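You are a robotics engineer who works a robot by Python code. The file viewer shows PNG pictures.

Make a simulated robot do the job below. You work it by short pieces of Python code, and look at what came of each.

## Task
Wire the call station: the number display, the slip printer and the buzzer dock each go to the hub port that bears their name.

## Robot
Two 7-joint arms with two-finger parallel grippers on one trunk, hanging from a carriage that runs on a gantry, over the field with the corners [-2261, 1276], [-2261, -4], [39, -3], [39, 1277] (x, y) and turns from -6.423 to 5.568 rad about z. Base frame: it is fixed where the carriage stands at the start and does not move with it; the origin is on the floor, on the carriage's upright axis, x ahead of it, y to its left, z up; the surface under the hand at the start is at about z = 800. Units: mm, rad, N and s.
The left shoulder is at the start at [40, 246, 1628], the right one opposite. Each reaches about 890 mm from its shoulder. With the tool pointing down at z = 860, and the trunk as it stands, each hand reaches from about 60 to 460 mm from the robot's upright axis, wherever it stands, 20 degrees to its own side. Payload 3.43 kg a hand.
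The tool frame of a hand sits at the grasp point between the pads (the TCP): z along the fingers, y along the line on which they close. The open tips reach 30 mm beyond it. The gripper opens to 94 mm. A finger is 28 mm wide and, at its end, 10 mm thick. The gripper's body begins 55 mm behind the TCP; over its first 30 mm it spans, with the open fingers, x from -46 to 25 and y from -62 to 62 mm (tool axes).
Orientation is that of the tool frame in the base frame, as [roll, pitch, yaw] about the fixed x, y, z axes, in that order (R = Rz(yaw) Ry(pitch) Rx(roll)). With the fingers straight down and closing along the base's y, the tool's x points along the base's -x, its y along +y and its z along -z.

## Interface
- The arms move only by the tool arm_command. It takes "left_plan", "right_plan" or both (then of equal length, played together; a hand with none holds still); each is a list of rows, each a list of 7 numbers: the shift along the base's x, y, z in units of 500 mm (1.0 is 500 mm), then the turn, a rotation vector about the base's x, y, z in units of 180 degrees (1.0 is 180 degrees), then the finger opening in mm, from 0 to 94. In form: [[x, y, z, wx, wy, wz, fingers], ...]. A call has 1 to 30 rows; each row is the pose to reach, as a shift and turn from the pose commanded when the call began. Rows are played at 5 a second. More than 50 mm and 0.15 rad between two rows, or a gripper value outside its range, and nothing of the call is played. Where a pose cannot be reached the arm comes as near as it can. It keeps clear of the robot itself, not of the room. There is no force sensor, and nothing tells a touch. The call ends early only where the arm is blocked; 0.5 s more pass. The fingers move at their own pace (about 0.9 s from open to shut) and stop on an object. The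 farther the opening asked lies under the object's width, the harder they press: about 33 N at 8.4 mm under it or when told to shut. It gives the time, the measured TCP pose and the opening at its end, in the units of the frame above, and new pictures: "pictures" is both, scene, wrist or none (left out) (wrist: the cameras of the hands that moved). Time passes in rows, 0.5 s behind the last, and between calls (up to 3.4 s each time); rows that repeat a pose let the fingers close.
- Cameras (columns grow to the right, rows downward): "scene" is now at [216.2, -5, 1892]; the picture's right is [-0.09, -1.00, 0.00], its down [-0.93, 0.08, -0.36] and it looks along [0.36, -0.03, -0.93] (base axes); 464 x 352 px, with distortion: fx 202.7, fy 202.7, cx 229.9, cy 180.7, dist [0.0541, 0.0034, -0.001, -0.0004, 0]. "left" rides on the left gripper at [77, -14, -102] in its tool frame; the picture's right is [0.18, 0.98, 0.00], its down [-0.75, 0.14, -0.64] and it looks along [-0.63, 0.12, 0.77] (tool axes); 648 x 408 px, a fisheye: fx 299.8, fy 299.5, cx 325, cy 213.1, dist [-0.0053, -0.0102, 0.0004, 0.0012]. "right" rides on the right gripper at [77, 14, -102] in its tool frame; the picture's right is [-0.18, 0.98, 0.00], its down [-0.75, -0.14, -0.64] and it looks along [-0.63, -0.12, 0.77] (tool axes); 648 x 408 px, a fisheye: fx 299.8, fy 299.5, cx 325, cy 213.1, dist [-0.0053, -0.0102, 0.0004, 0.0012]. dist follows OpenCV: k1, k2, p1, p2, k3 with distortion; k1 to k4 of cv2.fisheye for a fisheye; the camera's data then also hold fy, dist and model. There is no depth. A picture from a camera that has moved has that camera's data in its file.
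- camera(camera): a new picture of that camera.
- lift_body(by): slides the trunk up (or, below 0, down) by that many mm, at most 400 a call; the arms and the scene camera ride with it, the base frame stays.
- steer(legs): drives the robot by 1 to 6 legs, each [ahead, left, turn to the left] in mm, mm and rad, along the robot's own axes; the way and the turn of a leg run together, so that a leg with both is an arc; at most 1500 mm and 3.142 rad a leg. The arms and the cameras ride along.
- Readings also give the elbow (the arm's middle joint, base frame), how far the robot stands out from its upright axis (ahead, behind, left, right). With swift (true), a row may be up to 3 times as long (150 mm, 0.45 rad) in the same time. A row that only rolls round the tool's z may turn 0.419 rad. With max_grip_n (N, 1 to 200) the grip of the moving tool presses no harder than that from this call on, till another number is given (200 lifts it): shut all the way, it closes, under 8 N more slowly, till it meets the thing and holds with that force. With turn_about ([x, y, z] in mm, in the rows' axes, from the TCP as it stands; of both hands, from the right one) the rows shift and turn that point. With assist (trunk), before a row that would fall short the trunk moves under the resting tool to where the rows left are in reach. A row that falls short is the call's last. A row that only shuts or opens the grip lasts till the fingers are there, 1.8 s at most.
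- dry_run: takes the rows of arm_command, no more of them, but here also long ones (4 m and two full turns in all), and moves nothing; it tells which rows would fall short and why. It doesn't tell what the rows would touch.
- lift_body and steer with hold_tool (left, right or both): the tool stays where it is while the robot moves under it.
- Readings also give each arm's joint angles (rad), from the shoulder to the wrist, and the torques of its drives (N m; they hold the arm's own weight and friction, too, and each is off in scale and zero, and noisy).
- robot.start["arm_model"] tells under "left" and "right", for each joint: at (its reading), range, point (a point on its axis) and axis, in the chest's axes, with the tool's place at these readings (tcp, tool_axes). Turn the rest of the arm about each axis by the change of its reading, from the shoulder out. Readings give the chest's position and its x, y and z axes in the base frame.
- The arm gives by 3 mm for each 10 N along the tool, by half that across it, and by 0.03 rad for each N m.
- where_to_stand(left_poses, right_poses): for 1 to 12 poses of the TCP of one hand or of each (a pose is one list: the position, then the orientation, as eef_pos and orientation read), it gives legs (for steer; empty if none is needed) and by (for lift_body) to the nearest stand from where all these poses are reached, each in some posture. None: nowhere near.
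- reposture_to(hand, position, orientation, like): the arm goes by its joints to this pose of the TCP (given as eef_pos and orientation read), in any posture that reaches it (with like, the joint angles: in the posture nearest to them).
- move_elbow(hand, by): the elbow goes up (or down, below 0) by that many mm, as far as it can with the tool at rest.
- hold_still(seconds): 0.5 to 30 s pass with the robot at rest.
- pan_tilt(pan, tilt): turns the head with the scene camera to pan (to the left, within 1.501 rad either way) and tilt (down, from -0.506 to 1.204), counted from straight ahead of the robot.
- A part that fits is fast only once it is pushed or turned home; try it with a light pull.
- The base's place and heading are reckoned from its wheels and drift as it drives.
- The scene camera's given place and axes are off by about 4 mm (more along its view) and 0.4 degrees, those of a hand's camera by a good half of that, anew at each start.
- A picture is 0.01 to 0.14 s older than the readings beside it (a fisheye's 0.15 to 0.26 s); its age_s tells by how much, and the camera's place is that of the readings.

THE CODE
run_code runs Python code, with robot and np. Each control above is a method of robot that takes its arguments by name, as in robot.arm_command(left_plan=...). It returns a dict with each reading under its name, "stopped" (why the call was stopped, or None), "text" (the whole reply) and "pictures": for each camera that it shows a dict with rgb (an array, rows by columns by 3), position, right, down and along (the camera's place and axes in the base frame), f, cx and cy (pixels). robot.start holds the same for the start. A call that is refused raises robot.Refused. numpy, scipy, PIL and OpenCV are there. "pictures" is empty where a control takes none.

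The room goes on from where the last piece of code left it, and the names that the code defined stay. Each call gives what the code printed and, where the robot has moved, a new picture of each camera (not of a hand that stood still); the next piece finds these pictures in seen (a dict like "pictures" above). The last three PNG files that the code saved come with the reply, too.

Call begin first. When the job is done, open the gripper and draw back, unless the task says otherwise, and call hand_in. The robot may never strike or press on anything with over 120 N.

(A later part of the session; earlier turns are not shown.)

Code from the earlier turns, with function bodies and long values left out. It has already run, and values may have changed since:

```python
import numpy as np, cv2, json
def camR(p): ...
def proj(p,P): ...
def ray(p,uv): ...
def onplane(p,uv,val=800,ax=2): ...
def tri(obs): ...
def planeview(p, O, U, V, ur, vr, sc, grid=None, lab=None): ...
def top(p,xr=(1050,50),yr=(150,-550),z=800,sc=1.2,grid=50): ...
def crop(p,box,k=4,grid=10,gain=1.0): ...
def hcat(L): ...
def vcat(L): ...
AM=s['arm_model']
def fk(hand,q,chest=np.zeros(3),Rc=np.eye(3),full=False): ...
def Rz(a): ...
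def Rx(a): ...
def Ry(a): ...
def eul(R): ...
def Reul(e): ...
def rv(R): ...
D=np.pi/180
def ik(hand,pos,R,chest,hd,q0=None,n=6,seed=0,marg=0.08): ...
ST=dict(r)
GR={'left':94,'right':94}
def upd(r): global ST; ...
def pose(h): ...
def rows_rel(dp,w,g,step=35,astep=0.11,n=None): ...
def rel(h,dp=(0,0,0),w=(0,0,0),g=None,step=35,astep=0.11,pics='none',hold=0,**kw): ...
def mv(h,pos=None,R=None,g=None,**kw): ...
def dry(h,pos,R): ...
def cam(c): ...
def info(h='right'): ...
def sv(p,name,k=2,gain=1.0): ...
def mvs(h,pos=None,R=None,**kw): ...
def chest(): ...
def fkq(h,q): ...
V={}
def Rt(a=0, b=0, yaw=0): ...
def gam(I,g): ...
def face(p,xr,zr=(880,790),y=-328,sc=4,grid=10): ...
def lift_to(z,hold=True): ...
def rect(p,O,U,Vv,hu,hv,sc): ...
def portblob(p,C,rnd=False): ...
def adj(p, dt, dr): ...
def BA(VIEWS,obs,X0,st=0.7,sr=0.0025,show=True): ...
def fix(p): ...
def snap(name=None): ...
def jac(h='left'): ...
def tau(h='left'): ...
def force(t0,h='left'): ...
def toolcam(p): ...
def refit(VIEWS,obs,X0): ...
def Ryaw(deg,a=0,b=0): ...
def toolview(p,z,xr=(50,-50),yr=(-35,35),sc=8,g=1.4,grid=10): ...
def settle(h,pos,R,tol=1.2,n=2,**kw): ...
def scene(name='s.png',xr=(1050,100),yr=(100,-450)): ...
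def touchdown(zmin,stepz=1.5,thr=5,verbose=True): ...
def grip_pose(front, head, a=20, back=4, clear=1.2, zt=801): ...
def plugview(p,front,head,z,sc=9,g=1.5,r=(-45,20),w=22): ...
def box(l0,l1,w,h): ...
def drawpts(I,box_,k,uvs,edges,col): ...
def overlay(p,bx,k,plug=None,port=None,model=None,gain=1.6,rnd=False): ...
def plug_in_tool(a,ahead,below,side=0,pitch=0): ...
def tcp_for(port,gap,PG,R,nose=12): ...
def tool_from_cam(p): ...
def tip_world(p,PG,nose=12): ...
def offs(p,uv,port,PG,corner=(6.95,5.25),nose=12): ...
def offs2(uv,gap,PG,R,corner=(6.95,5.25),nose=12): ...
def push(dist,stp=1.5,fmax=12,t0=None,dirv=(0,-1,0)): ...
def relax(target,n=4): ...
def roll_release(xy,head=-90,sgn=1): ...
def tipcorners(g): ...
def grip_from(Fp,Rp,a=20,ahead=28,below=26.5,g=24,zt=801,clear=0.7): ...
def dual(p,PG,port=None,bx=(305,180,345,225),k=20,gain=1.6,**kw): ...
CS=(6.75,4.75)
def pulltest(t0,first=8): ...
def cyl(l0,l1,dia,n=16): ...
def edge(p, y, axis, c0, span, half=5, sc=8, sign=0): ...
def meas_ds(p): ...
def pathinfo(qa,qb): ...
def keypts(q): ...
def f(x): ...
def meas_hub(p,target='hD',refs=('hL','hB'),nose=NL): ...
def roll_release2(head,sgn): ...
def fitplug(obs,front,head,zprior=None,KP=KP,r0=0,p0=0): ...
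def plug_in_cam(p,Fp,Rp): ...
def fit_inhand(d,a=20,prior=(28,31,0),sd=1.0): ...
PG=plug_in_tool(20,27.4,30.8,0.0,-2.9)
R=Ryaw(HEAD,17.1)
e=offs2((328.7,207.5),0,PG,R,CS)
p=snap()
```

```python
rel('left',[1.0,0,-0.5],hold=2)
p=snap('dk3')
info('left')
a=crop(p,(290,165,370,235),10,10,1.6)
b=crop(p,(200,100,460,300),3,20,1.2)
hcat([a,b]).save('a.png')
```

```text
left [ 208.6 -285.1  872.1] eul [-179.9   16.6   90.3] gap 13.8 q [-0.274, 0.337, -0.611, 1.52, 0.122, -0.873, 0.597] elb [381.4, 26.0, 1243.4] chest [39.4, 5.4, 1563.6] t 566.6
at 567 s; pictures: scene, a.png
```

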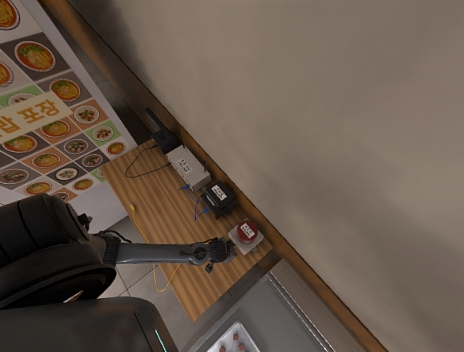

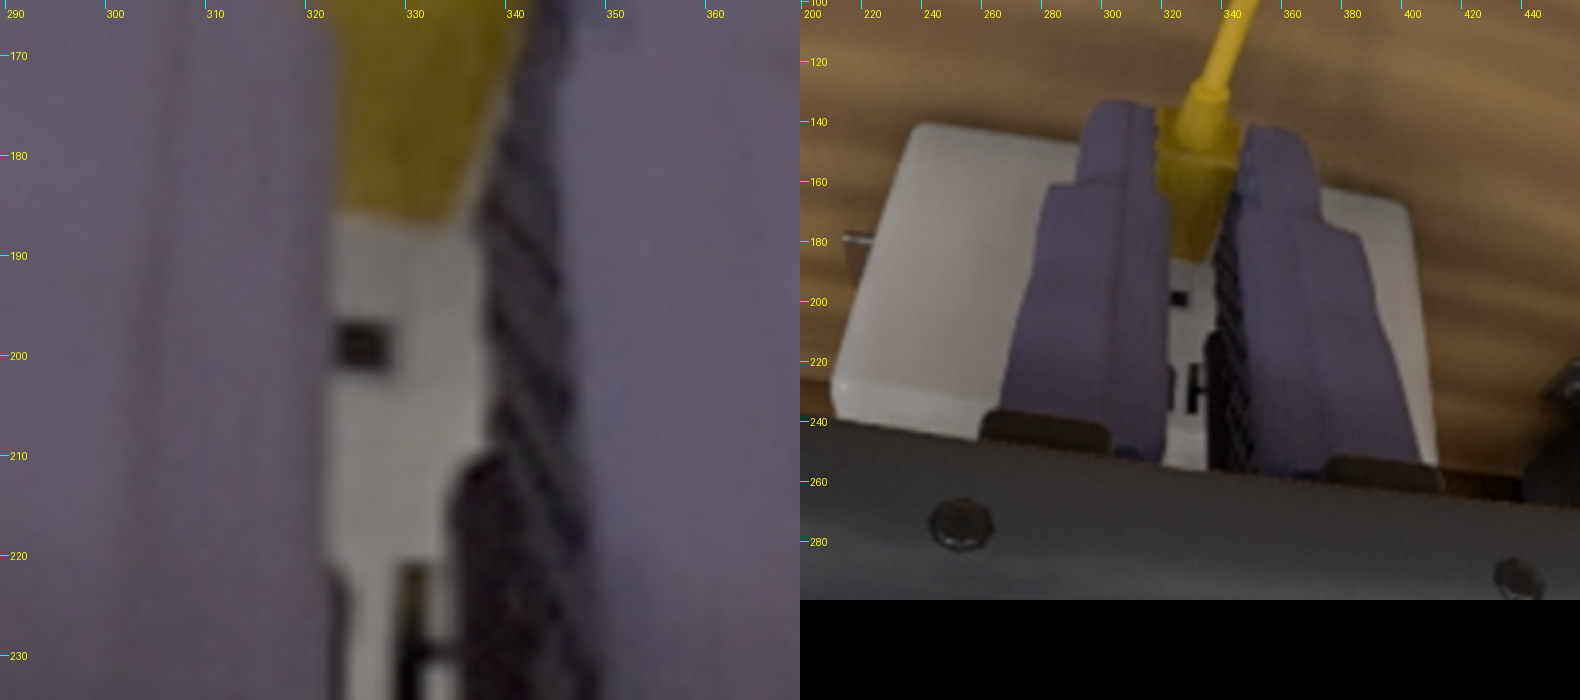

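```python
print(offs2((328.7,202.3),3.3,PG,R,CS))
t0,dd=push(9,fmax=7)
p=snap('dk4')
a=crop(p,(290,165,370,235),10,10,1.6)
b=crop(p,(200,100,460,300),3,20,1.2)
hcat([a,b]).save('a.png')
```

```text
[-0.145 -3.3    0.808]
1.5 [209.7, -287.0, 872.7] moved 1.9 [0. 0. 0.]
3.0 [209.7, -289.3, 871.7] moved 4.2 [-0.4 -1.  -1.4]
4.5 [210.0, -290.2, 872.3] moved 5.1 [ 0.3 -0.4 -0.9]
6.0 [209.7, -290.8, 872.4] moved 5.7 [-0.6 -2.8 -2.4]
7.5 [209.2, -291.2, 872.1] moved 6.1 [-0.8 -4.6 -3. ]
9.0 [209.5, -292.4, 872.3] moved 7.3 [-0.3 -4.8 -2.4]
at 570 s; pictures: scene, left, a.png
```

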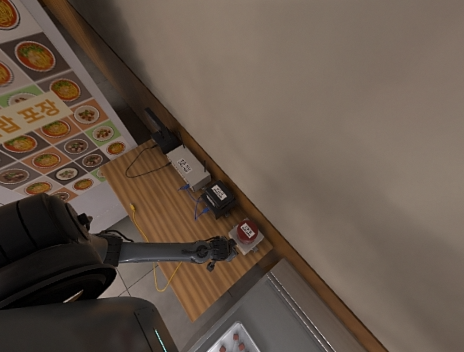

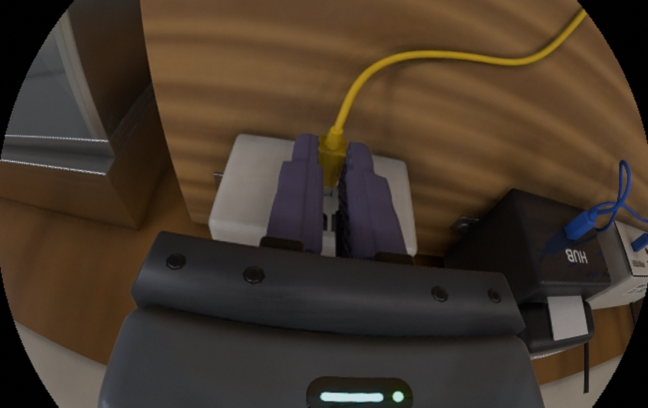

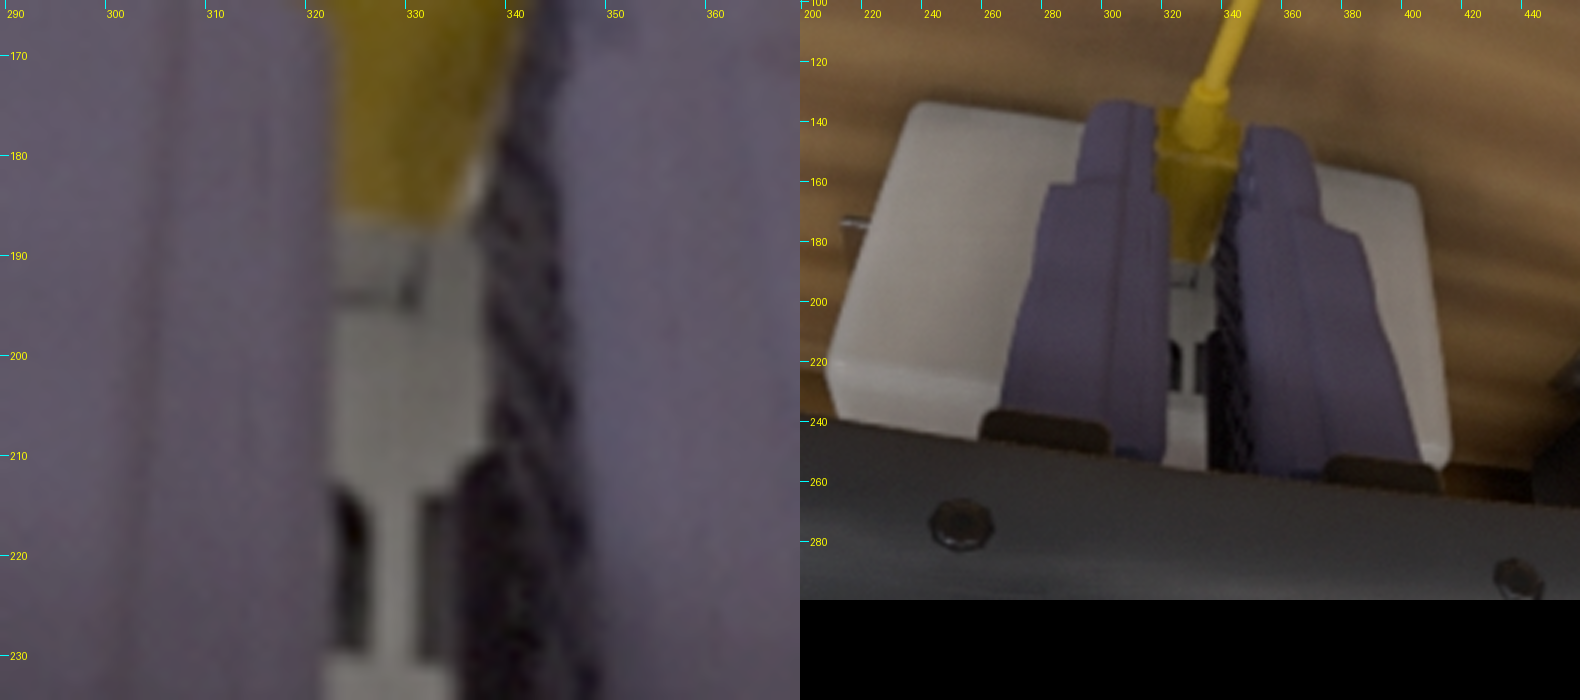

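```python
t0,dd=push(18,fmax=21,t0=t0)
p=snap('dk5')
a=crop(p,(290,165,370,235),10,10,1.6)
b=crop(p,(200,100,460,300),3,20,1.2)
hcat([a,b]).save('a.png')
```

```text
1.5 [210.0, -294.0, 872.0] moved 1.6 [-0.2 -4.1 -0.2]
3.0 [210.3, -294.3, 871.8] moved 1.9 [ 1.1 -4.8 -0.4]
4.5 [208.8, -295.1, 872.6] moved 2.7 [ 0.1 -6.2 -1.6]
6.0 [208.7, -295.6, 872.7] moved 3.2 [-0.7 -7.5  0.4]
7.5 [208.9, -296.2, 872.7] moved 3.8 [ -0.9 -10.6  -2.2]
9.0 [208.8, -296.9, 874.2] moved 4.5 [ -0.8 -13.3  -5.7]
10.5 [208.9, -297.4, 874.3] moved 5.0 [  0.7 -13.2  -4.4]
12.0 [210.0, -300.3, 872.2] moved 7.9 [  0.2 -13.7  -7.1]
13.5 [210.7, -300.4, 872.6] moved 8.0 [ -0.2 -13.6  -6.9]
15.0 [210.7, -300.7, 872.6] moved 8.3 [  1.4 -12.5  -2.6]
16.5 [210.7, -300.8, 872.7] moved 8.4 [  1.  -16.4  -6. ]
18.0 [210.6, -300.9, 872.8] moved 8.5 [ -1.2 -18.9  -7.8]
at 576 s; pictures: scene, left, a.png
```

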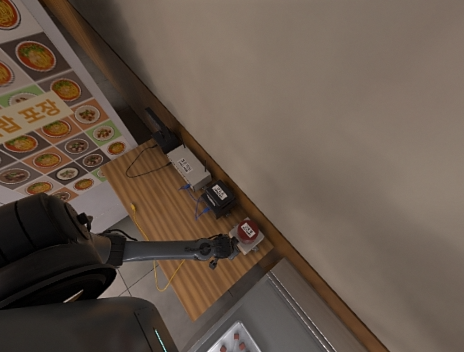

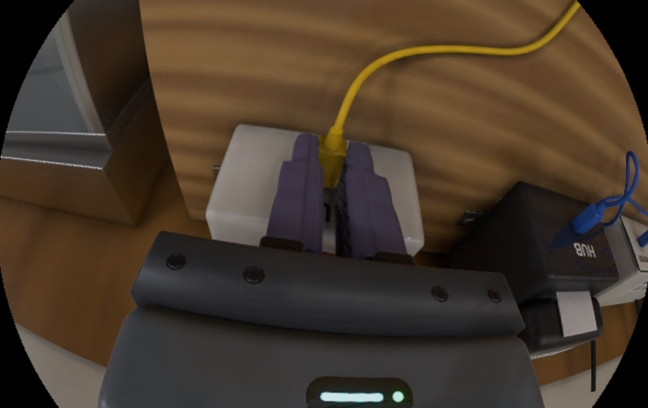

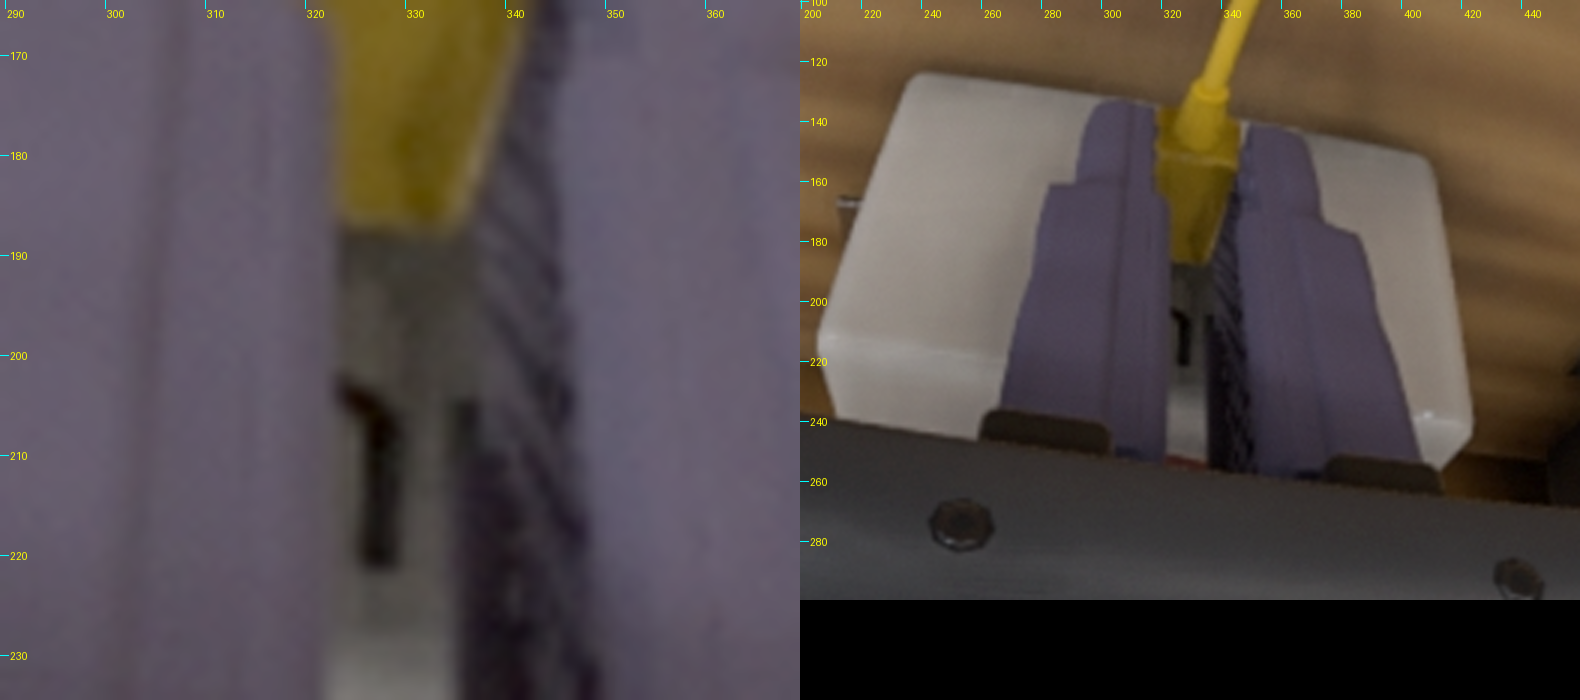

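```python
back=pulltest(t0,8)
print(back)
p=snap('dk6')
a=crop(p,(290,165,370,235),10,10,1.6)
b=crop(p,(200,100,460,300),3,20,1.2)
hcat([a,b]).save('a.png')
```

```text
relaxed [210.7, -300.6, 872.5] [ 0.2 -9.4 -4.4]
relaxed [210.6, -300.5, 872.4] [ 0.3 -6.4 -2.9]
relaxed [210.6, -300.4, 872.3] [ 1.  -0.3  2.9]
relaxed [210.6, -300.3, 872.3] [ 0.3 -0.2  2.1]
relaxed [210.6, -300.2, 872.2] [1.6 5.5 8.9]
14.0
at 579 s; pictures: scene, a.png
```

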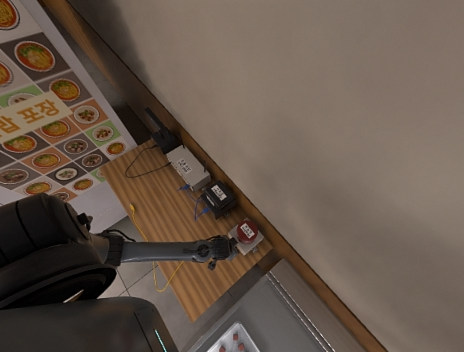

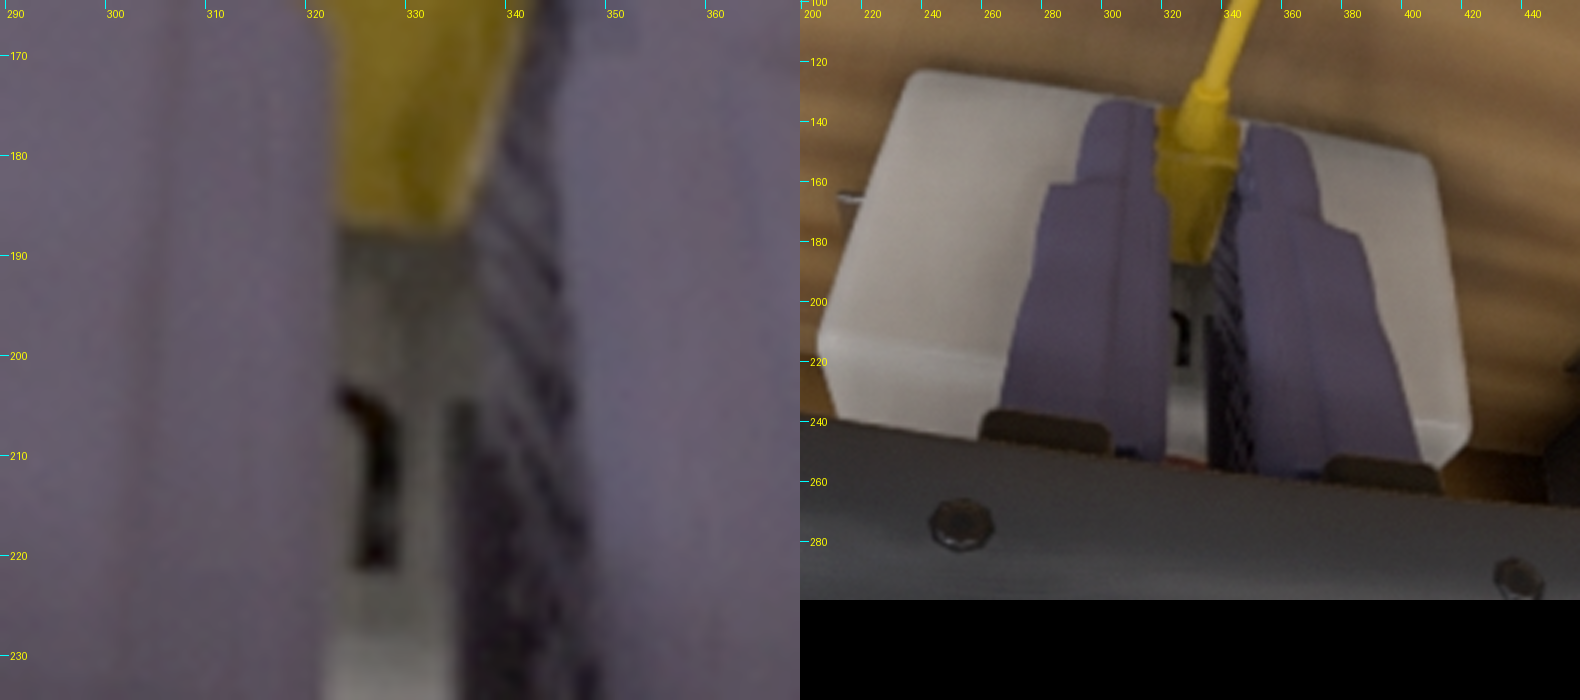

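```python
relax([0,-8,0]); relax([0,4.5,0])
rel('left',g=32,hold=4)
rel('left',[0,3,48],step=10)
p=snap('dk7')
info('left')
sv(p,'a.png',2,1.2)
```

```text
relaxed [210.6, -300.6, 872.5] [ -1.1 -12.4  -8.3]
relaxed [210.6, -300.4, 872.3] [-0.4 -4.5 -2.4]
left [ 209.2 -300.3  919.9] eul [-179.8   16.9   90. ] gap 31.8 q [-0.302, 0.365, -0.567, 1.689, 0.098, -1.004, 0.583] elb [391.7, 32.5, 1248.9] chest [39.2, 2.7, 1563.2] t 583.9
at 584 s; pictures: scene, left, a.png
```

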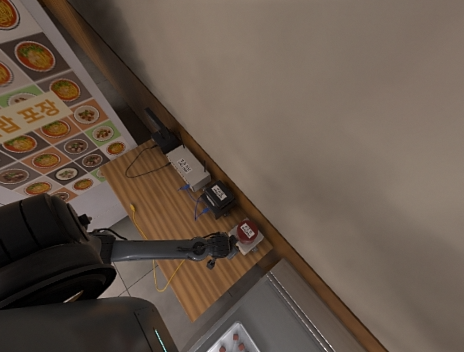

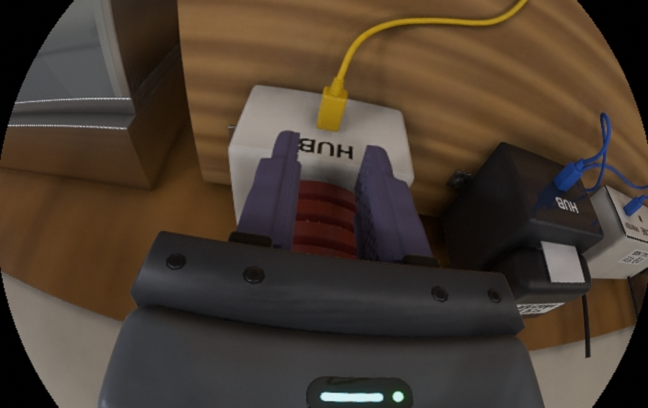

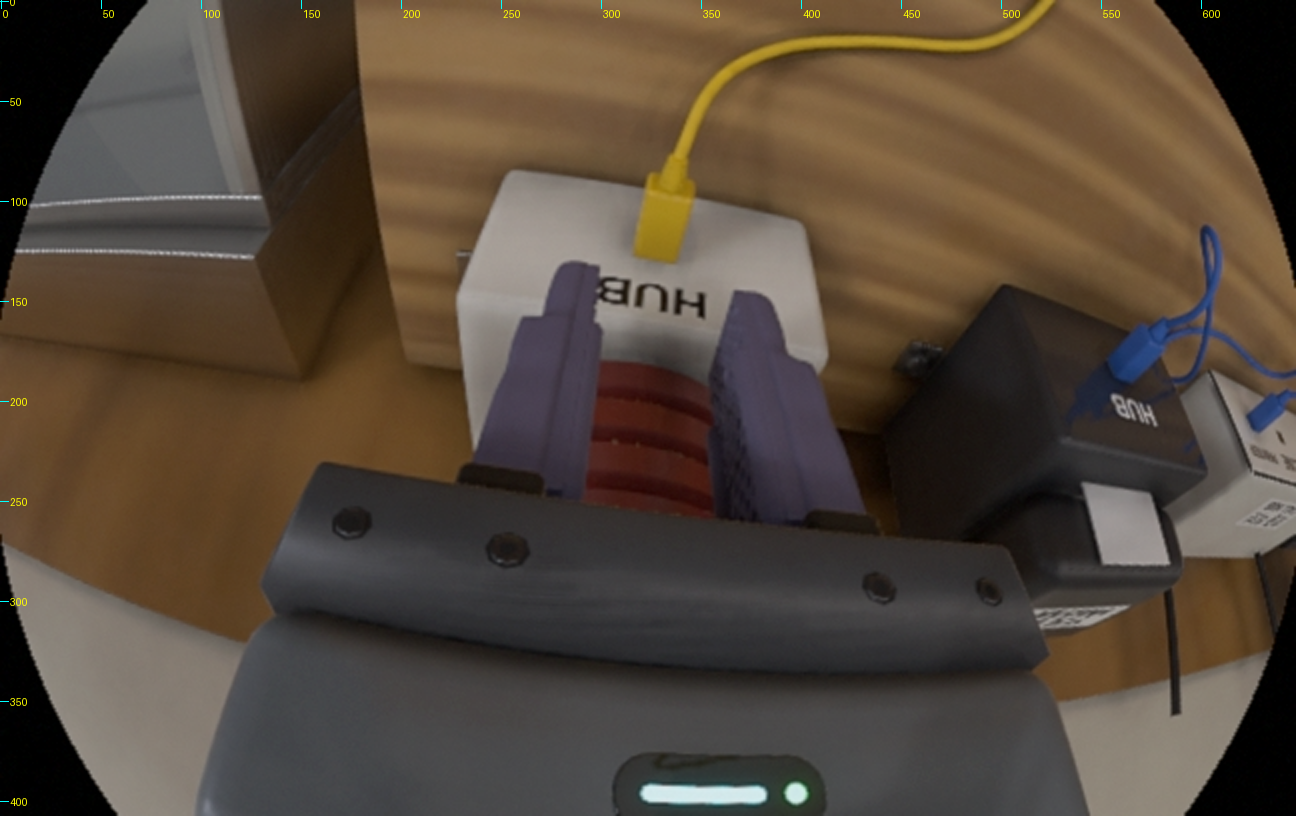

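```python
rel('left',[0,70,30],step=20)
info('left')
```

```text
left [ 210.6 -229.2  951.4] eul [-179.8   16.9   90. ] gap 31.8 q [-0.44, 0.501, -0.689, 1.895, 0.295, -1.025, 0.567] elb [430.5, 67.3, 1277.4] chest [39.2, 2.6, 1562.6] t 585.1
at 585 s; pictures: scene, left
```

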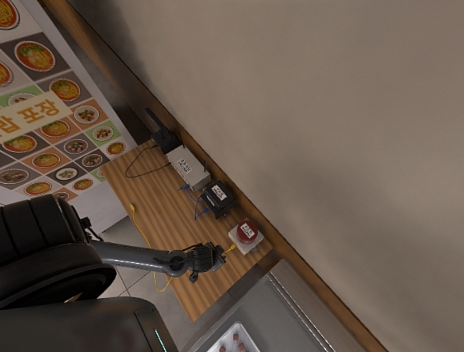

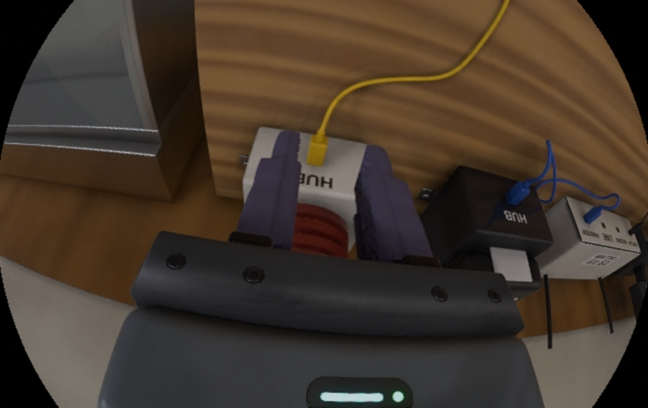

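```python
mvs('left',[420,-140,990],Ryaw(-90,10))
info('left')
p=snap('yB0')
lift_to(1450)
mvs('left',[640,-70,960],Ryaw(-50,10))
info('left')
p1=snap('yB1')
vcat([top(p,(900,100),(100,-400),z=803,sc=1.2),top(p1,(900,100),(100,-400),z=803,sc=1.2)]).save('a.png') if False else hcat([top(p,(900,100),(100,-400),z=803,sc=1.2),top(p1,(900,100),(100,-400),z=803,sc=1.2),scene()]).save('a.png')
```

```text
mv err [3.6 1.4 1.6] [-0.001  0.001  0.001]
left [ 416.4 -141.4  988.4] eul [180.  10.  90.] gap 31.8 q [-0.979, 0.806, 0.033, 2.051, -0.447, -0.73, 1.063] elb [531.8, 141.5, 1405.8] chest [39.2, 2.8, 1562.8] t 586.9
left [642.3 -70.7 961.7] eul [-179.8    9.9  130.1] gap 31.8 q [-0.969, 0.426, 0.963, 1.829, -1.197, -0.581, 1.389] elb [452.7, 196.9, 1268.0] chest [38.7, 4.4, 1451.5] t 591.1
at 591 s; pictures: scene, right, left, a.png
```

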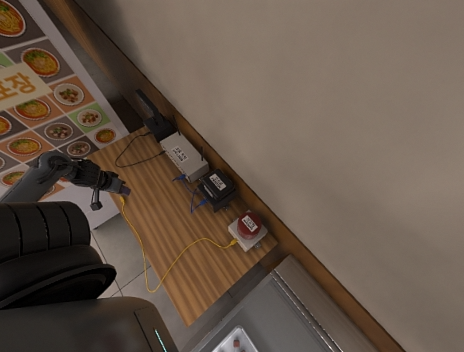

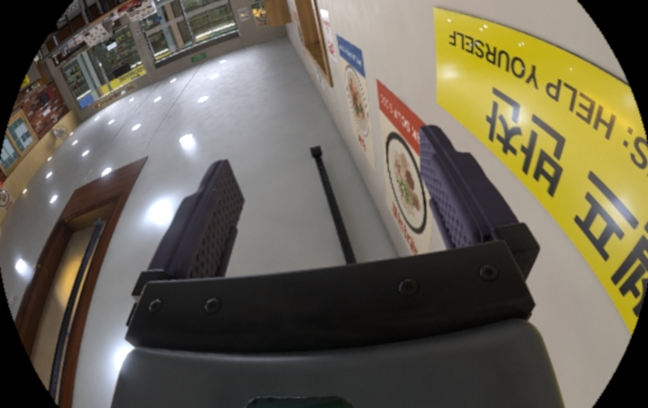

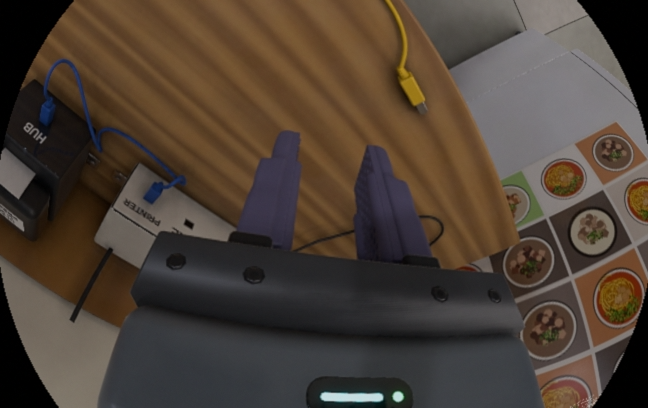

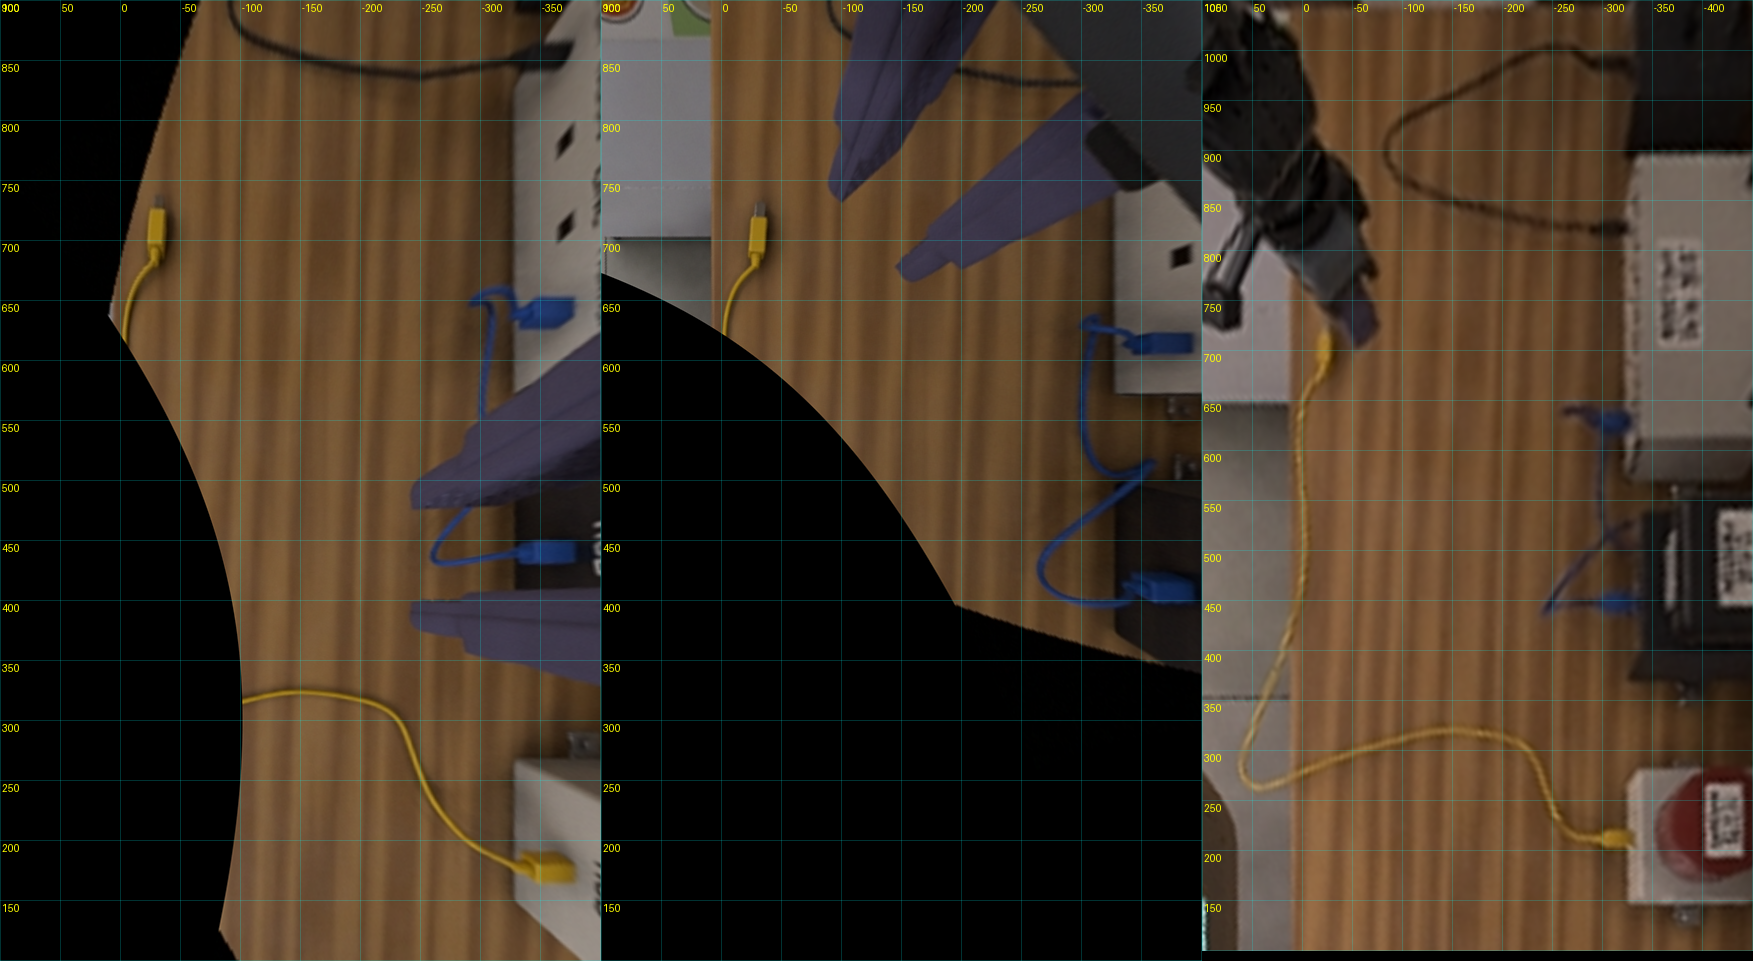

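```python
info('right')
print({k:v for k,v in ST.items() if k not in('pictures','text')})
print(robot.start['arm_model']['right'])
```

```text
right [-951.4 -199.5 1468.2] eul [  -2.9   85.1 -172.8] gap 94.1 q [0.087, 0.85, 1.192, 1.414, 0.105, -0.607, 0.127] elb [-481.2, -61.9, 1252.4] chest [38.7, 4.4, 1451.5] t 591.1
{'stopped': None, 'time_s': 591.1, 'left_eef_pos': [642.3, -70.7, 961.7], 'left_orientation': [-3.138, 0.173, 2.271], 'left_finger_gap': 31.8, 'left_joint angles': [-0.969, 0.426, 0.963, 1.829, -1.197, -0.581, 1.389], 'left_joint torques': [-9.09, 7.66, 7.69, 4.45, 0.28, -0.13, 0.29], 'left_elbow': [452.7, 196.9, 1268.0], 'right_eef_pos': [-951.4, -199.5, 1468.2], 'right_orientation': [-0.05, 1.485, -3.016], 'right_finger_gap': 94.1, 'right_joint angles': [0.087, 0.85, 1.192, 1.414, 0.105, -0.607, 0.127], 'right_joint torques': [6.39, 30.29, 2.96, 6.83, 0.13, 0.99, 0.04], 'right_elbow': [-481.2, -61.9, 1252.4], "left joints allow a turn about the tool's z of": [4.363, -1.745], 'trunk travel left (down, up)': [-603.0, 178.0], 'robot x, y, heading': [38.5, 2.5, -1.579], 'stands out': [270.0, 276.0, 666.0, 1030.0], 'chest position': [38.7, 4.4, 1451.5], 'chest axes': [[-0.0039, -1.0, 0.0], [1.0, -0.0039, -0.0002], [0.0002, 0.0, 1.0]], 'head pan, tilt': [0.901, 1.098]}
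{'at': [0.05027, 0.00559, 0.13456, 1.71915, -0.00593, -1.76959, -0.12898], 'range': [[-1.15192, 2.96706], [-0.40143, 2.56563], [-2.56563, 2.56563], [0.03491, 2.51327], [-1.46608, 1.46608], [-2.00713, 2.00713], [-3.00197, 3.00197]], 'point': [[40.0, -173.2, 0.0], [40.0, -246.2, 0.0], [45.1, -246.8, -101.5], [88.0, -252.3, -336.8], [369.0, -290.4, -311.5], [445.0, -300.2, -296.1], [445.0, -300.2, -351.1]], 'axis': [[0.0, -1.0, 0.0], [-0.9987, 0.0, -0.0503], [0.0503, -0.0057, -0.9987], [-0.1343, -0.9909, -0.0011], [0.1959, -0.0254, -0.9803], [-0.1284, -0.9917, 0.0], [0.0, 0.0, -1.0]], 'slides': [False, False, False, False, False, False, False], 'tcp': [445.0, -300.3, -486.1], 'tool_axes': [[-1.0, -0.0001, 0.0], [-0.0001, 1.0, 0.0], [0.0, 0.0, -1.0]]}
at 591 s; pictures: none, as the robot has not moved
```

```python
ims=[]
for pan,tilt in ((-0.9,0.8),(0.0,1.1)):
    r=upd(robot.pan_tilt(pan=pan,tilt=tilt)); p=r['pictures']['scene']; V['sc%.1f'%pan]=p
    ims.append(crop(p,(0,0,464,352),2,50,1.3))
hcat(ims).save('a.png')
r=upd(robot.pan_tilt(pan=0.7,tilt=1.15))
```

```text
at 596 s; pictures: scene, a.png
```

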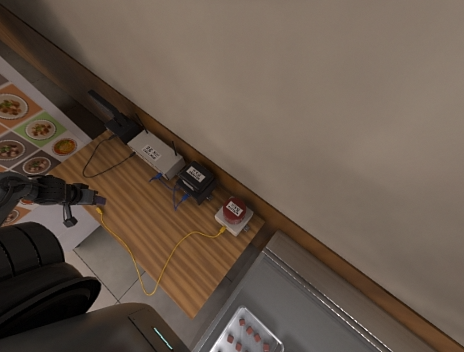

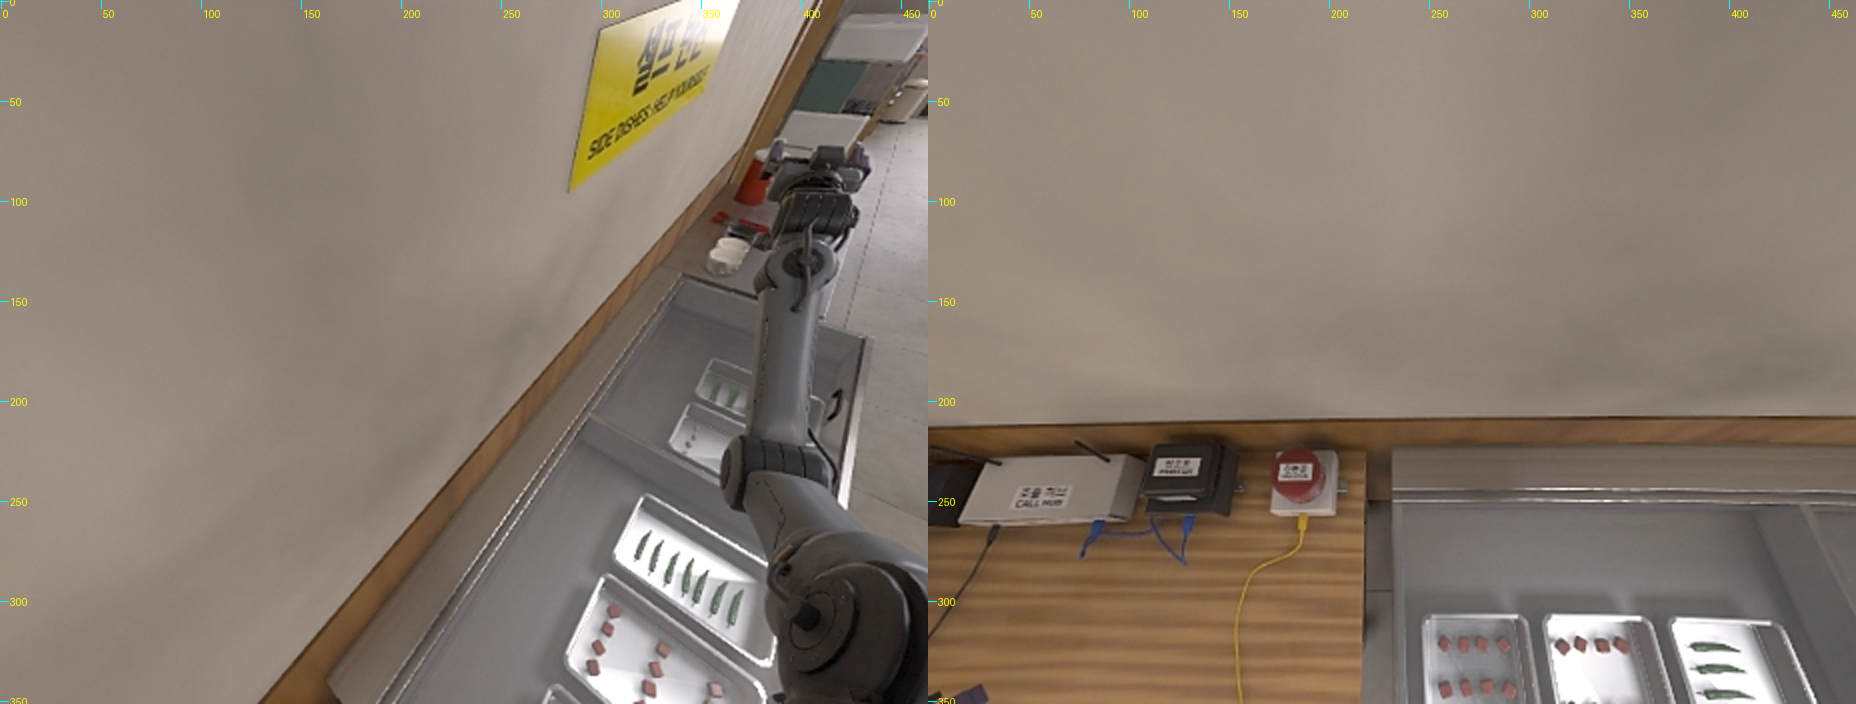

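```python
def Rplug(head,up): return Rz(head*D)@Ry(-up*D)
def ho_poses(M,head,up,spin=0,gap=0,ahead=28,below=27):
    Rp=Rplug(head,up); M=np.array(M,float)
    RL=Rp@Ryaw(0,20); PL=M+Rp@np.array([-ahead,0,below])
    # right: z=-nose, x=up
    Rr=Rp@Rx(spin*D)@np.array([[0,0,-1],[0,1,0],[1,0,0]],float)
    PR=M+Rp@np.array([30+2.0+gap,0,0])
    return PL,RL,PR,Rr
print(np.linalg.det(ho_poses((0,0,0),0,0)[3]))
rgL=np.array(AM['left']['range']); rgR=np.array(AM['right']['range'])
def marg(q,rg): return np.min(np.minimum(q-rg[:,0],rg[:,1]-q))
qL0=np.array([-0.3,0.5,-0.5,1.8,0.1,-0.9,0]); qR0=np.array([0.3,0.4,0.6,1.5,0,-0.5,0])
for cz in (1450,1560):
  for M in ((200,-180,1000),(300,-150,1000),(380,-130,980)):
    for head,up in ((-180,0),(-180,25),(-160,25),(-200,25)):
        out=[]
        PL,RL,PR,Rr=ho_poses(M,head,up)
        e,q=ik('left',PL,RL,[39,4,cz],-np.pi/2,qL0,n=1)
        el=fk('left',q,np.array([39,4,cz]),Rz(-np.pi/2),True)[2][3]
        s='%d %s %d %d | L e%.0f m%.2f %s'%(cz,M,head,up,e,marg(q,rgL),np.round(q,1))
        for sp in (45,-45):
            PL,RL,PR,Rr=ho_poses(M,head,up,sp)
            e,q=ik('right',PR,Rr,[39,4,cz],-np.pi/2,qR0,n=1)
            el=fk('right',q,np.array([39,4,cz]),Rz(-np.pi/2),True)[2][3]
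            if sp==45: s+=' | R e%.0f m%.2f %s %s'%(e,marg(q,rgR),np.round(q,1),np.round(el))
            else: s+=' e%.0f q7 %.1f'%(e,q[6])
        print(s)
```

```text
1.0
1450 (200, -180, 1000) -180 0 | L e7 m0.08 [-0.2  0.9 -0.4  2.4 -1.4 -0.6  0.8] | R e0 m0.66 [-0.1  0.4 -1.   1.7 -0.6  0.3  2.3] [-314.  -28. 1127.] e0 q7 -2.1
1450 (200, -180, 1000) -180 25 | L e0 m0.23 [-0.2  1.4 -0.8  2.3 -0.5 -0.   0.3] | R e0 m0.57 [-0.3  0.3 -0.7  1.9 -0.8 -0.4  2.4] [-274.   25. 1122.] e84 q7 1.4
1450 (200, -180, 1000) -160 25 | L e0 m0.15 [-0.6  1.4 -0.7  2.4 -0.1 -0.2  0.4] | R e0 m0.26 [ 0.   0.2 -0.8  1.8 -1.2 -0.3  2.5] [-255.  -71. 1115.] e63 q7 1.2
1450 (200, -180, 1000) -200 25 | L e0 m0.34 [ 0.1  1.2 -0.8  2.2 -1.   0.1  0.2] | R e0 m0.50 [-0.6  0.2 -0.7  2.  -0.4 -0.4  2.1] [-251.  126. 1154.] e0 q7 -2.3
1450 (300, -150, 1000) -180 0 | L e7 m0.08 [ 1.6  1.7 -2.5  2.4 -0.7 -0.3  0.4] | R e0 m0.46 [-0.2  0.1 -0.8  1.5 -0.7  0.1  2.1] [-204.   16. 1114.] e0 q7 -2.1
1450 (300, -150, 1000) -180 25 | L e0 m0.31 [-0.8  1.8 -0.5  2.2 -0.   0.3  0.3] | R e0 m0.47 [-0.2  0.1 -0.9  1.8 -0.6 -0.5  2.2] [-205.   25. 1115.] e41 q7 2.9
1450 (300, -150, 1000) -160 25 | L e0 m0.25 [-0.9  1.8 -0.7  2.3  0.4  0.2  0.4] | R e0 m0.41 [ 0.1  0.  -0.9  1.6 -1.  -0.4  2.4] [-187.  -75. 1113.] e72 q7 2.9
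1450 (300, -150, 1000) -200 25 | L e0 m0.40 [-0.4  1.5 -0.4  2.1 -0.8  0.3  0. ] | R e0 m0.42 [-0.5  0.  -1.   1.8 -0.1 -0.4  1.9] [-187.  117. 1147.] e0 q7 -2.3
1450 (380, -130, 980) -180 0 | L e0 m0.20 [-0.3  1.8 -1.   2.3 -0.2 -0.1  0.3] | R e0 m0.32 [-0.1 -0.1 -1.1  1.2 -0.5  0.2  2.1] [-152.  -22. 1115.] e0 q7 -2.1
1450 (380, -130, 980) -180 25 | L e0 m0.50 [-0.4  1.8 -0.9  2.  -0.1  0.5  0.2] | R e0 m0.32 [-0.1 -0.1 -1.1  1.5 -0.4 -0.5  2.2] [-153.   -2. 1116.] e39 q7 2.9
1450 (380, -130, 980) -160 25 | L e0 m0.46 [-0.4  1.8 -1.2  2.1  0.3  0.4  0.4] | R e0 m0.29 [ 0.2 -0.1 -1.2  1.4 -0.8 -0.3  2.5] [-141. -121. 1127.] e67 q7 2.9
1450 (380, -130, 980) -200 25 | L e0 m0.57 [-0.3  1.6 -0.7  1.9 -0.7  0.5 -0.1] | R e0 m0.29 [-0.4 -0.1 -1.2  1.5  0.1 -0.3  2. ] [-142.   69. 1133.] e0 q7 -2.3
1560 (200, -180, 1000) -180 0 | L e0 m0.37 [-0.1  1.  -0.8  2.1 -0.8 -0.6  0.4] | R e0 m0.67 [ 0.1  0.3 -1.1  1.2 -0.5  0.6  2.2] [-270.  -69. 1227.] e0 q7 -2.1
1560 (200, -180, 1000) -180 25 | L e0 m0.59 [-0.2  1.1 -0.8  1.9 -0.6  0.   0.1] | R e0 m0.59 [-0.2  0.2 -0.7  1.6 -0.8 -0.2  2.1] [-252.   16. 1227.] e41 q7 2.9
1560 (200, -180, 1000) -160 25 | L e0 m0.51 [-0.5  1.1 -0.7  2.  -0.2 -0.1  0.2] | R e0 m0.28 [-0.   0.1 -0.6  1.3 -1.2 -0.3  2.1] [-214.  -56. 1220.] e51 q7 2.9
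1560 (200, -180, 1000) -200 25 | L e0 m0.57 [ 0.1  1.  -1.   1.8 -0.9  0.1 -0. ] | R e0 m0.58 [-0.4  0.2 -0.7  1.6 -0.3 -0.2  2. ] [-247.   87. 1245.] e0 q7 -2.3
1560 (300, -150, 1000) -180 0 | L e0 m0.37 [-0.3  1.3 -0.8  2.1 -0.5 -0.4  0.2] | R e0 m0.35 [-0.  -0.1 -0.9  0.9 -0.7  0.5  1.9] [-165.  -45. 1222.] e0 q7 -2.1
1560 (300, -150, 1000) -180 25 | L e0 m0.66 [-0.5  1.3 -0.6  1.8 -0.6  0.3 -0. ] | R e0 m0.42 [-0.2  0.  -0.9  1.4 -0.6 -0.3  2. ] [-189.    9. 1223.] e29 q7 2.9
1560 (300, -150, 1000) -160 25 | L e0 m0.59 [-0.4  1.4 -1.   1.9  0.   0.2  0.3] | R e0 m0.39 [ 0.1 -0.  -1.   1.2 -0.9 -0.2  2.2] [-175.  -93. 1226.] e45 q7 2.9
1560 (300, -150, 1000) -200 25 | L e0 m0.54 [-0.1  1.2 -0.8  1.8 -0.9  0.2 -0.2] | R e0 m0.40 [-0.4  0.  -0.9  1.4 -0.1 -0.2  2. ] [-182.   73. 1239.] e0 q7 -2.2
1560 (380, -130, 980) -180 0 | L e0 m0.51 [-0.1  1.5 -1.1  2.  -0.3 -0.1  0.1] | R e0 m0.11 [ 0.1 -0.3 -1.4  0.5 -0.2  0.8  2.3] [ -81.  -85. 1248.] e0 q7 -2.1
1560 (380, -130, 980) -180 25 | L e0 m0.79 [-0.4  1.3 -0.8  1.7 -0.4  0.5 -0.1] | R e0 m0.25 [-0.1 -0.1 -1.1  1.1 -0.4 -0.1  2.1] [-129.  -31. 1229.] e38 q7 2.9
1560 (380, -130, 980) -160 25 | L e0 m0.79 [-0.2  1.4 -1.2  1.7  0.2  0.4  0.3] | R e0 m0.20 [ 0.3 -0.2 -1.4  0.9 -0.6  0.1  2.4] [-108. -145. 1253.] e52 q7 2.9
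1560 (380, -130, 980) -200 25 | L e0 m0.59 [-0.   1.3 -0.9  1.6 -0.9  0.4 -0.4] | R e0 m0.22 [-0.3 -0.2 -1.1  1.1  0.  -0.   2. ] [-117.   34. 1239.] e0 q7 -2.2
at 596 s; pictures: none, as the robot has not moved
```

```python
mvs('left',[620,-50,960],Ryaw(-10,20))
lift_to(1560); info('left'); info('right')
ch=np.array(ST['chest position']); Rc=np.array(ST['chest axes']).T
def chk(hand,qa,qb,n=11):
    for s in np.linspace(0,1,n):
        q=qa+(qb-qa)*s; p,R_,pts,_=fk(hand,q,ch,Rc,True)
        print('  tcp',np.round(p),'wrist',np.round(pts[5]),'elb',np.round(pts[3]))
qa=np.array(ST['right_joint angles'])
W=[]
for P,R_ in (([-600,-200,1100],Ryaw(-150,20)),([-250,-220,1030],Ryaw(-90,0))):
    e,q=ik('right',np.array(P,float),R_,ch,-np.pi/2,qa,n=1); print(P,e,np.round(q,2)); chk('right',qa,q,6); qa=q; W.append((P,R_,q))
M=np.array([300,-150,1000.])
PL,RL,PR,Rr=ho_poses(M,-180,25,180,gap=120)
e,q=ik('right',PR,Rr,ch,-np.pi/2,qa,n=1); print(PR,e,np.round(q,2)); chk('right',qa,q,6); W.append((PR,Rr,q))
```

```text
mv err [ 1.6 -2.3  1.9] [-0.001  0.001  0.001]
left [618.3 -49.6 956.5] eul [179.9  20.1 169.8] gap 31.8 q [-0.819, 0.117, 0.733, 1.717, -0.435, -0.822, 1.33] elb [347.9, 192.8, 1310.3] chest [39.3, 3.9, 1558.2] t 600.5
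right [-951.1 -200.5 1575.8] eul [  -2.9   85.2 -172.7] gap 94.1 q [0.086, 0.853, 1.192, 1.414, 0.105, -0.611, 0.129] elb [-479.2, -62.5, 1360.4] chest [39.3, 3.9, 1558.2] t 600.5
[-600, -200, 1100] 0.007971673011391426 [ 0.05 -0.1   1.29  1.9  -0.18 -1.48 -0.08]
  tcp [-951. -200. 1576.] wrist [-764. -167. 1560.] elb [-482.  -63. 1359.]
  tcp [-920. -213. 1451.] wrist [-737. -173. 1486.] elb [-439.  -65. 1311.]
  tcp [-865. -219. 1337.] wrist [-700. -175. 1419.] elb [-388.  -65. 1271.]
  tcp [-791. -218. 1238.] wrist [-654. -174. 1362.] elb [-330.  -64. 1242.]
  tcp [-701. -211. 1158.] wrist [-601. -171. 1315.] elb [-268.  -62. 1225.]
  tcp [-601. -198. 1100.] wrist [-544. -165. 1279.] elb [-204.  -59. 1219.]
[-250, -220, 1030] 0.007032106996184915 [-0.6  -0.14  0.21  2.15 -0.06 -1.54 -0.19]
  tcp [-601. -198. 1100.] wrist [-544. -165. 1279.] elb [-204.  -59. 1219.]
  tcp [-561. -228. 1096.] wrist [-507. -201. 1276.] elb [-198.  -22. 1218.]
  tcp [-504. -249. 1082.] wrist [-455. -227. 1264.] elb [-191.   17. 1222.]
  tcp [-430. -256. 1061.] wrist [-393. -239. 1247.] elb [-183.   55. 1231.]
  tcp [-344. -246. 1042.] wrist [-324. -236. 1230.] elb [-174.   93. 1245.]
  tcp [-251. -219. 1030.] wrist [-251. -219. 1220.] elb [-164.  130. 1264.]
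[ 162.241 -150.    1064.238] 0.006647786728627678 [-0.46  0.09 -0.49  1.78 -0.94 -0.43 -0.3 ]
  tcp [-251. -219. 1030.] wrist [-251. -219. 1220.] elb [-164.  130. 1264.]
  tcp [-180. -269. 1016.] wrist [-195. -234. 1202.] elb [-176.  122. 1258.]
  tcp [ -88. -293. 1013.] wrist [-139. -233. 1186.] elb [-188.  114. 1253.]
  tcp [  10. -281. 1021.] wrist [ -87. -218. 1172.] elb [-199.  107. 1249.]
  tcp [  99. -231. 1039.] wrist [ -43. -189. 1158.] elb [-211.   99. 1246.]
  tcp [ 162. -150. 1064.] wrist [ -11. -150. 1145.] elb [-223.   92. 1243.]
at 601 s; pictures: scene, right, left
```

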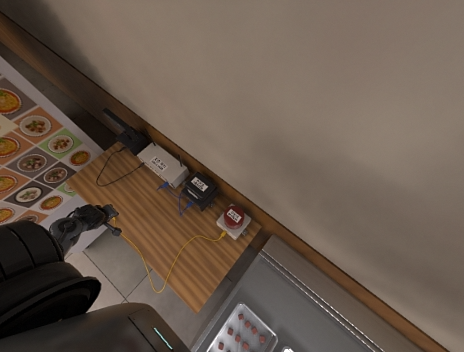

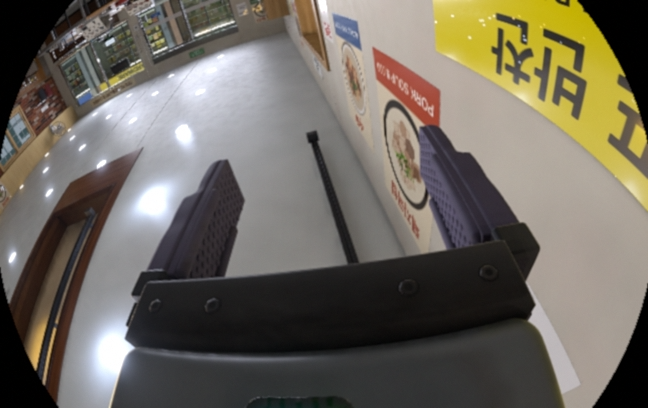

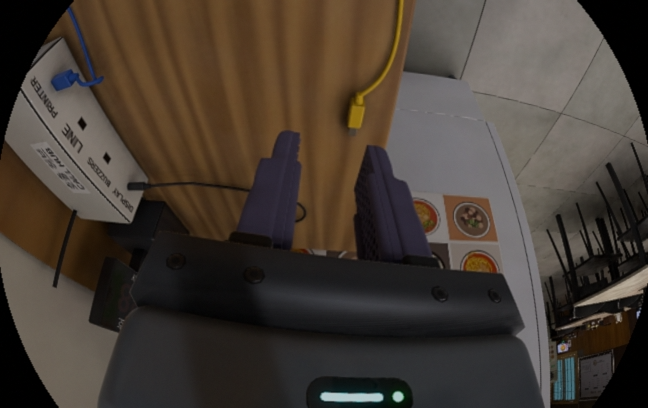

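```python
QPARK=np.array(ST['right_joint angles']); PARK=pose('right')
for P,R_,q in W:
    r=upd(robot.reposture_to(hand='right',position=[float(v) for v in P],orientation=[float(v) for v in eul(R_)],like=[float(v) for v in q]))
    info('right')
    if r.get('stopped'): break
print(GR)
```

```text
right [-599.9 -199.8 1100.2] eul [180.   20.3  29.8] gap 94.1 q [0.04, -0.099, 1.283, 1.901, -0.19, -1.471, -0.056] elb [-206.3, -56.0, 1219.8] chest [39.3, 3.9, 1558.7] t 603.3
right [-250.6 -219.7 1030.7] eul [179.9  -0.2  90. ] gap 94.1 q [-0.597, -0.143, 0.211, 2.145, -0.089, -1.538, -0.173] elb [-166.2, 126.3, 1264.8] chest [39.8, 4.4, 1559.8] t 605.7
right [ 162.3 -150.8 1065.3] eul [-179.7   64.7 -179.7] gap 94.1 q [-0.473, 0.066, -0.468, 1.778, -0.97, -0.45, -0.323] elb [-214.7, 93.8, 1245.4] chest [39.7, 4.4, 1559.7] t 607.8
{'left': 32, 'right': 94}
at 608 s; pictures: scene, right
```

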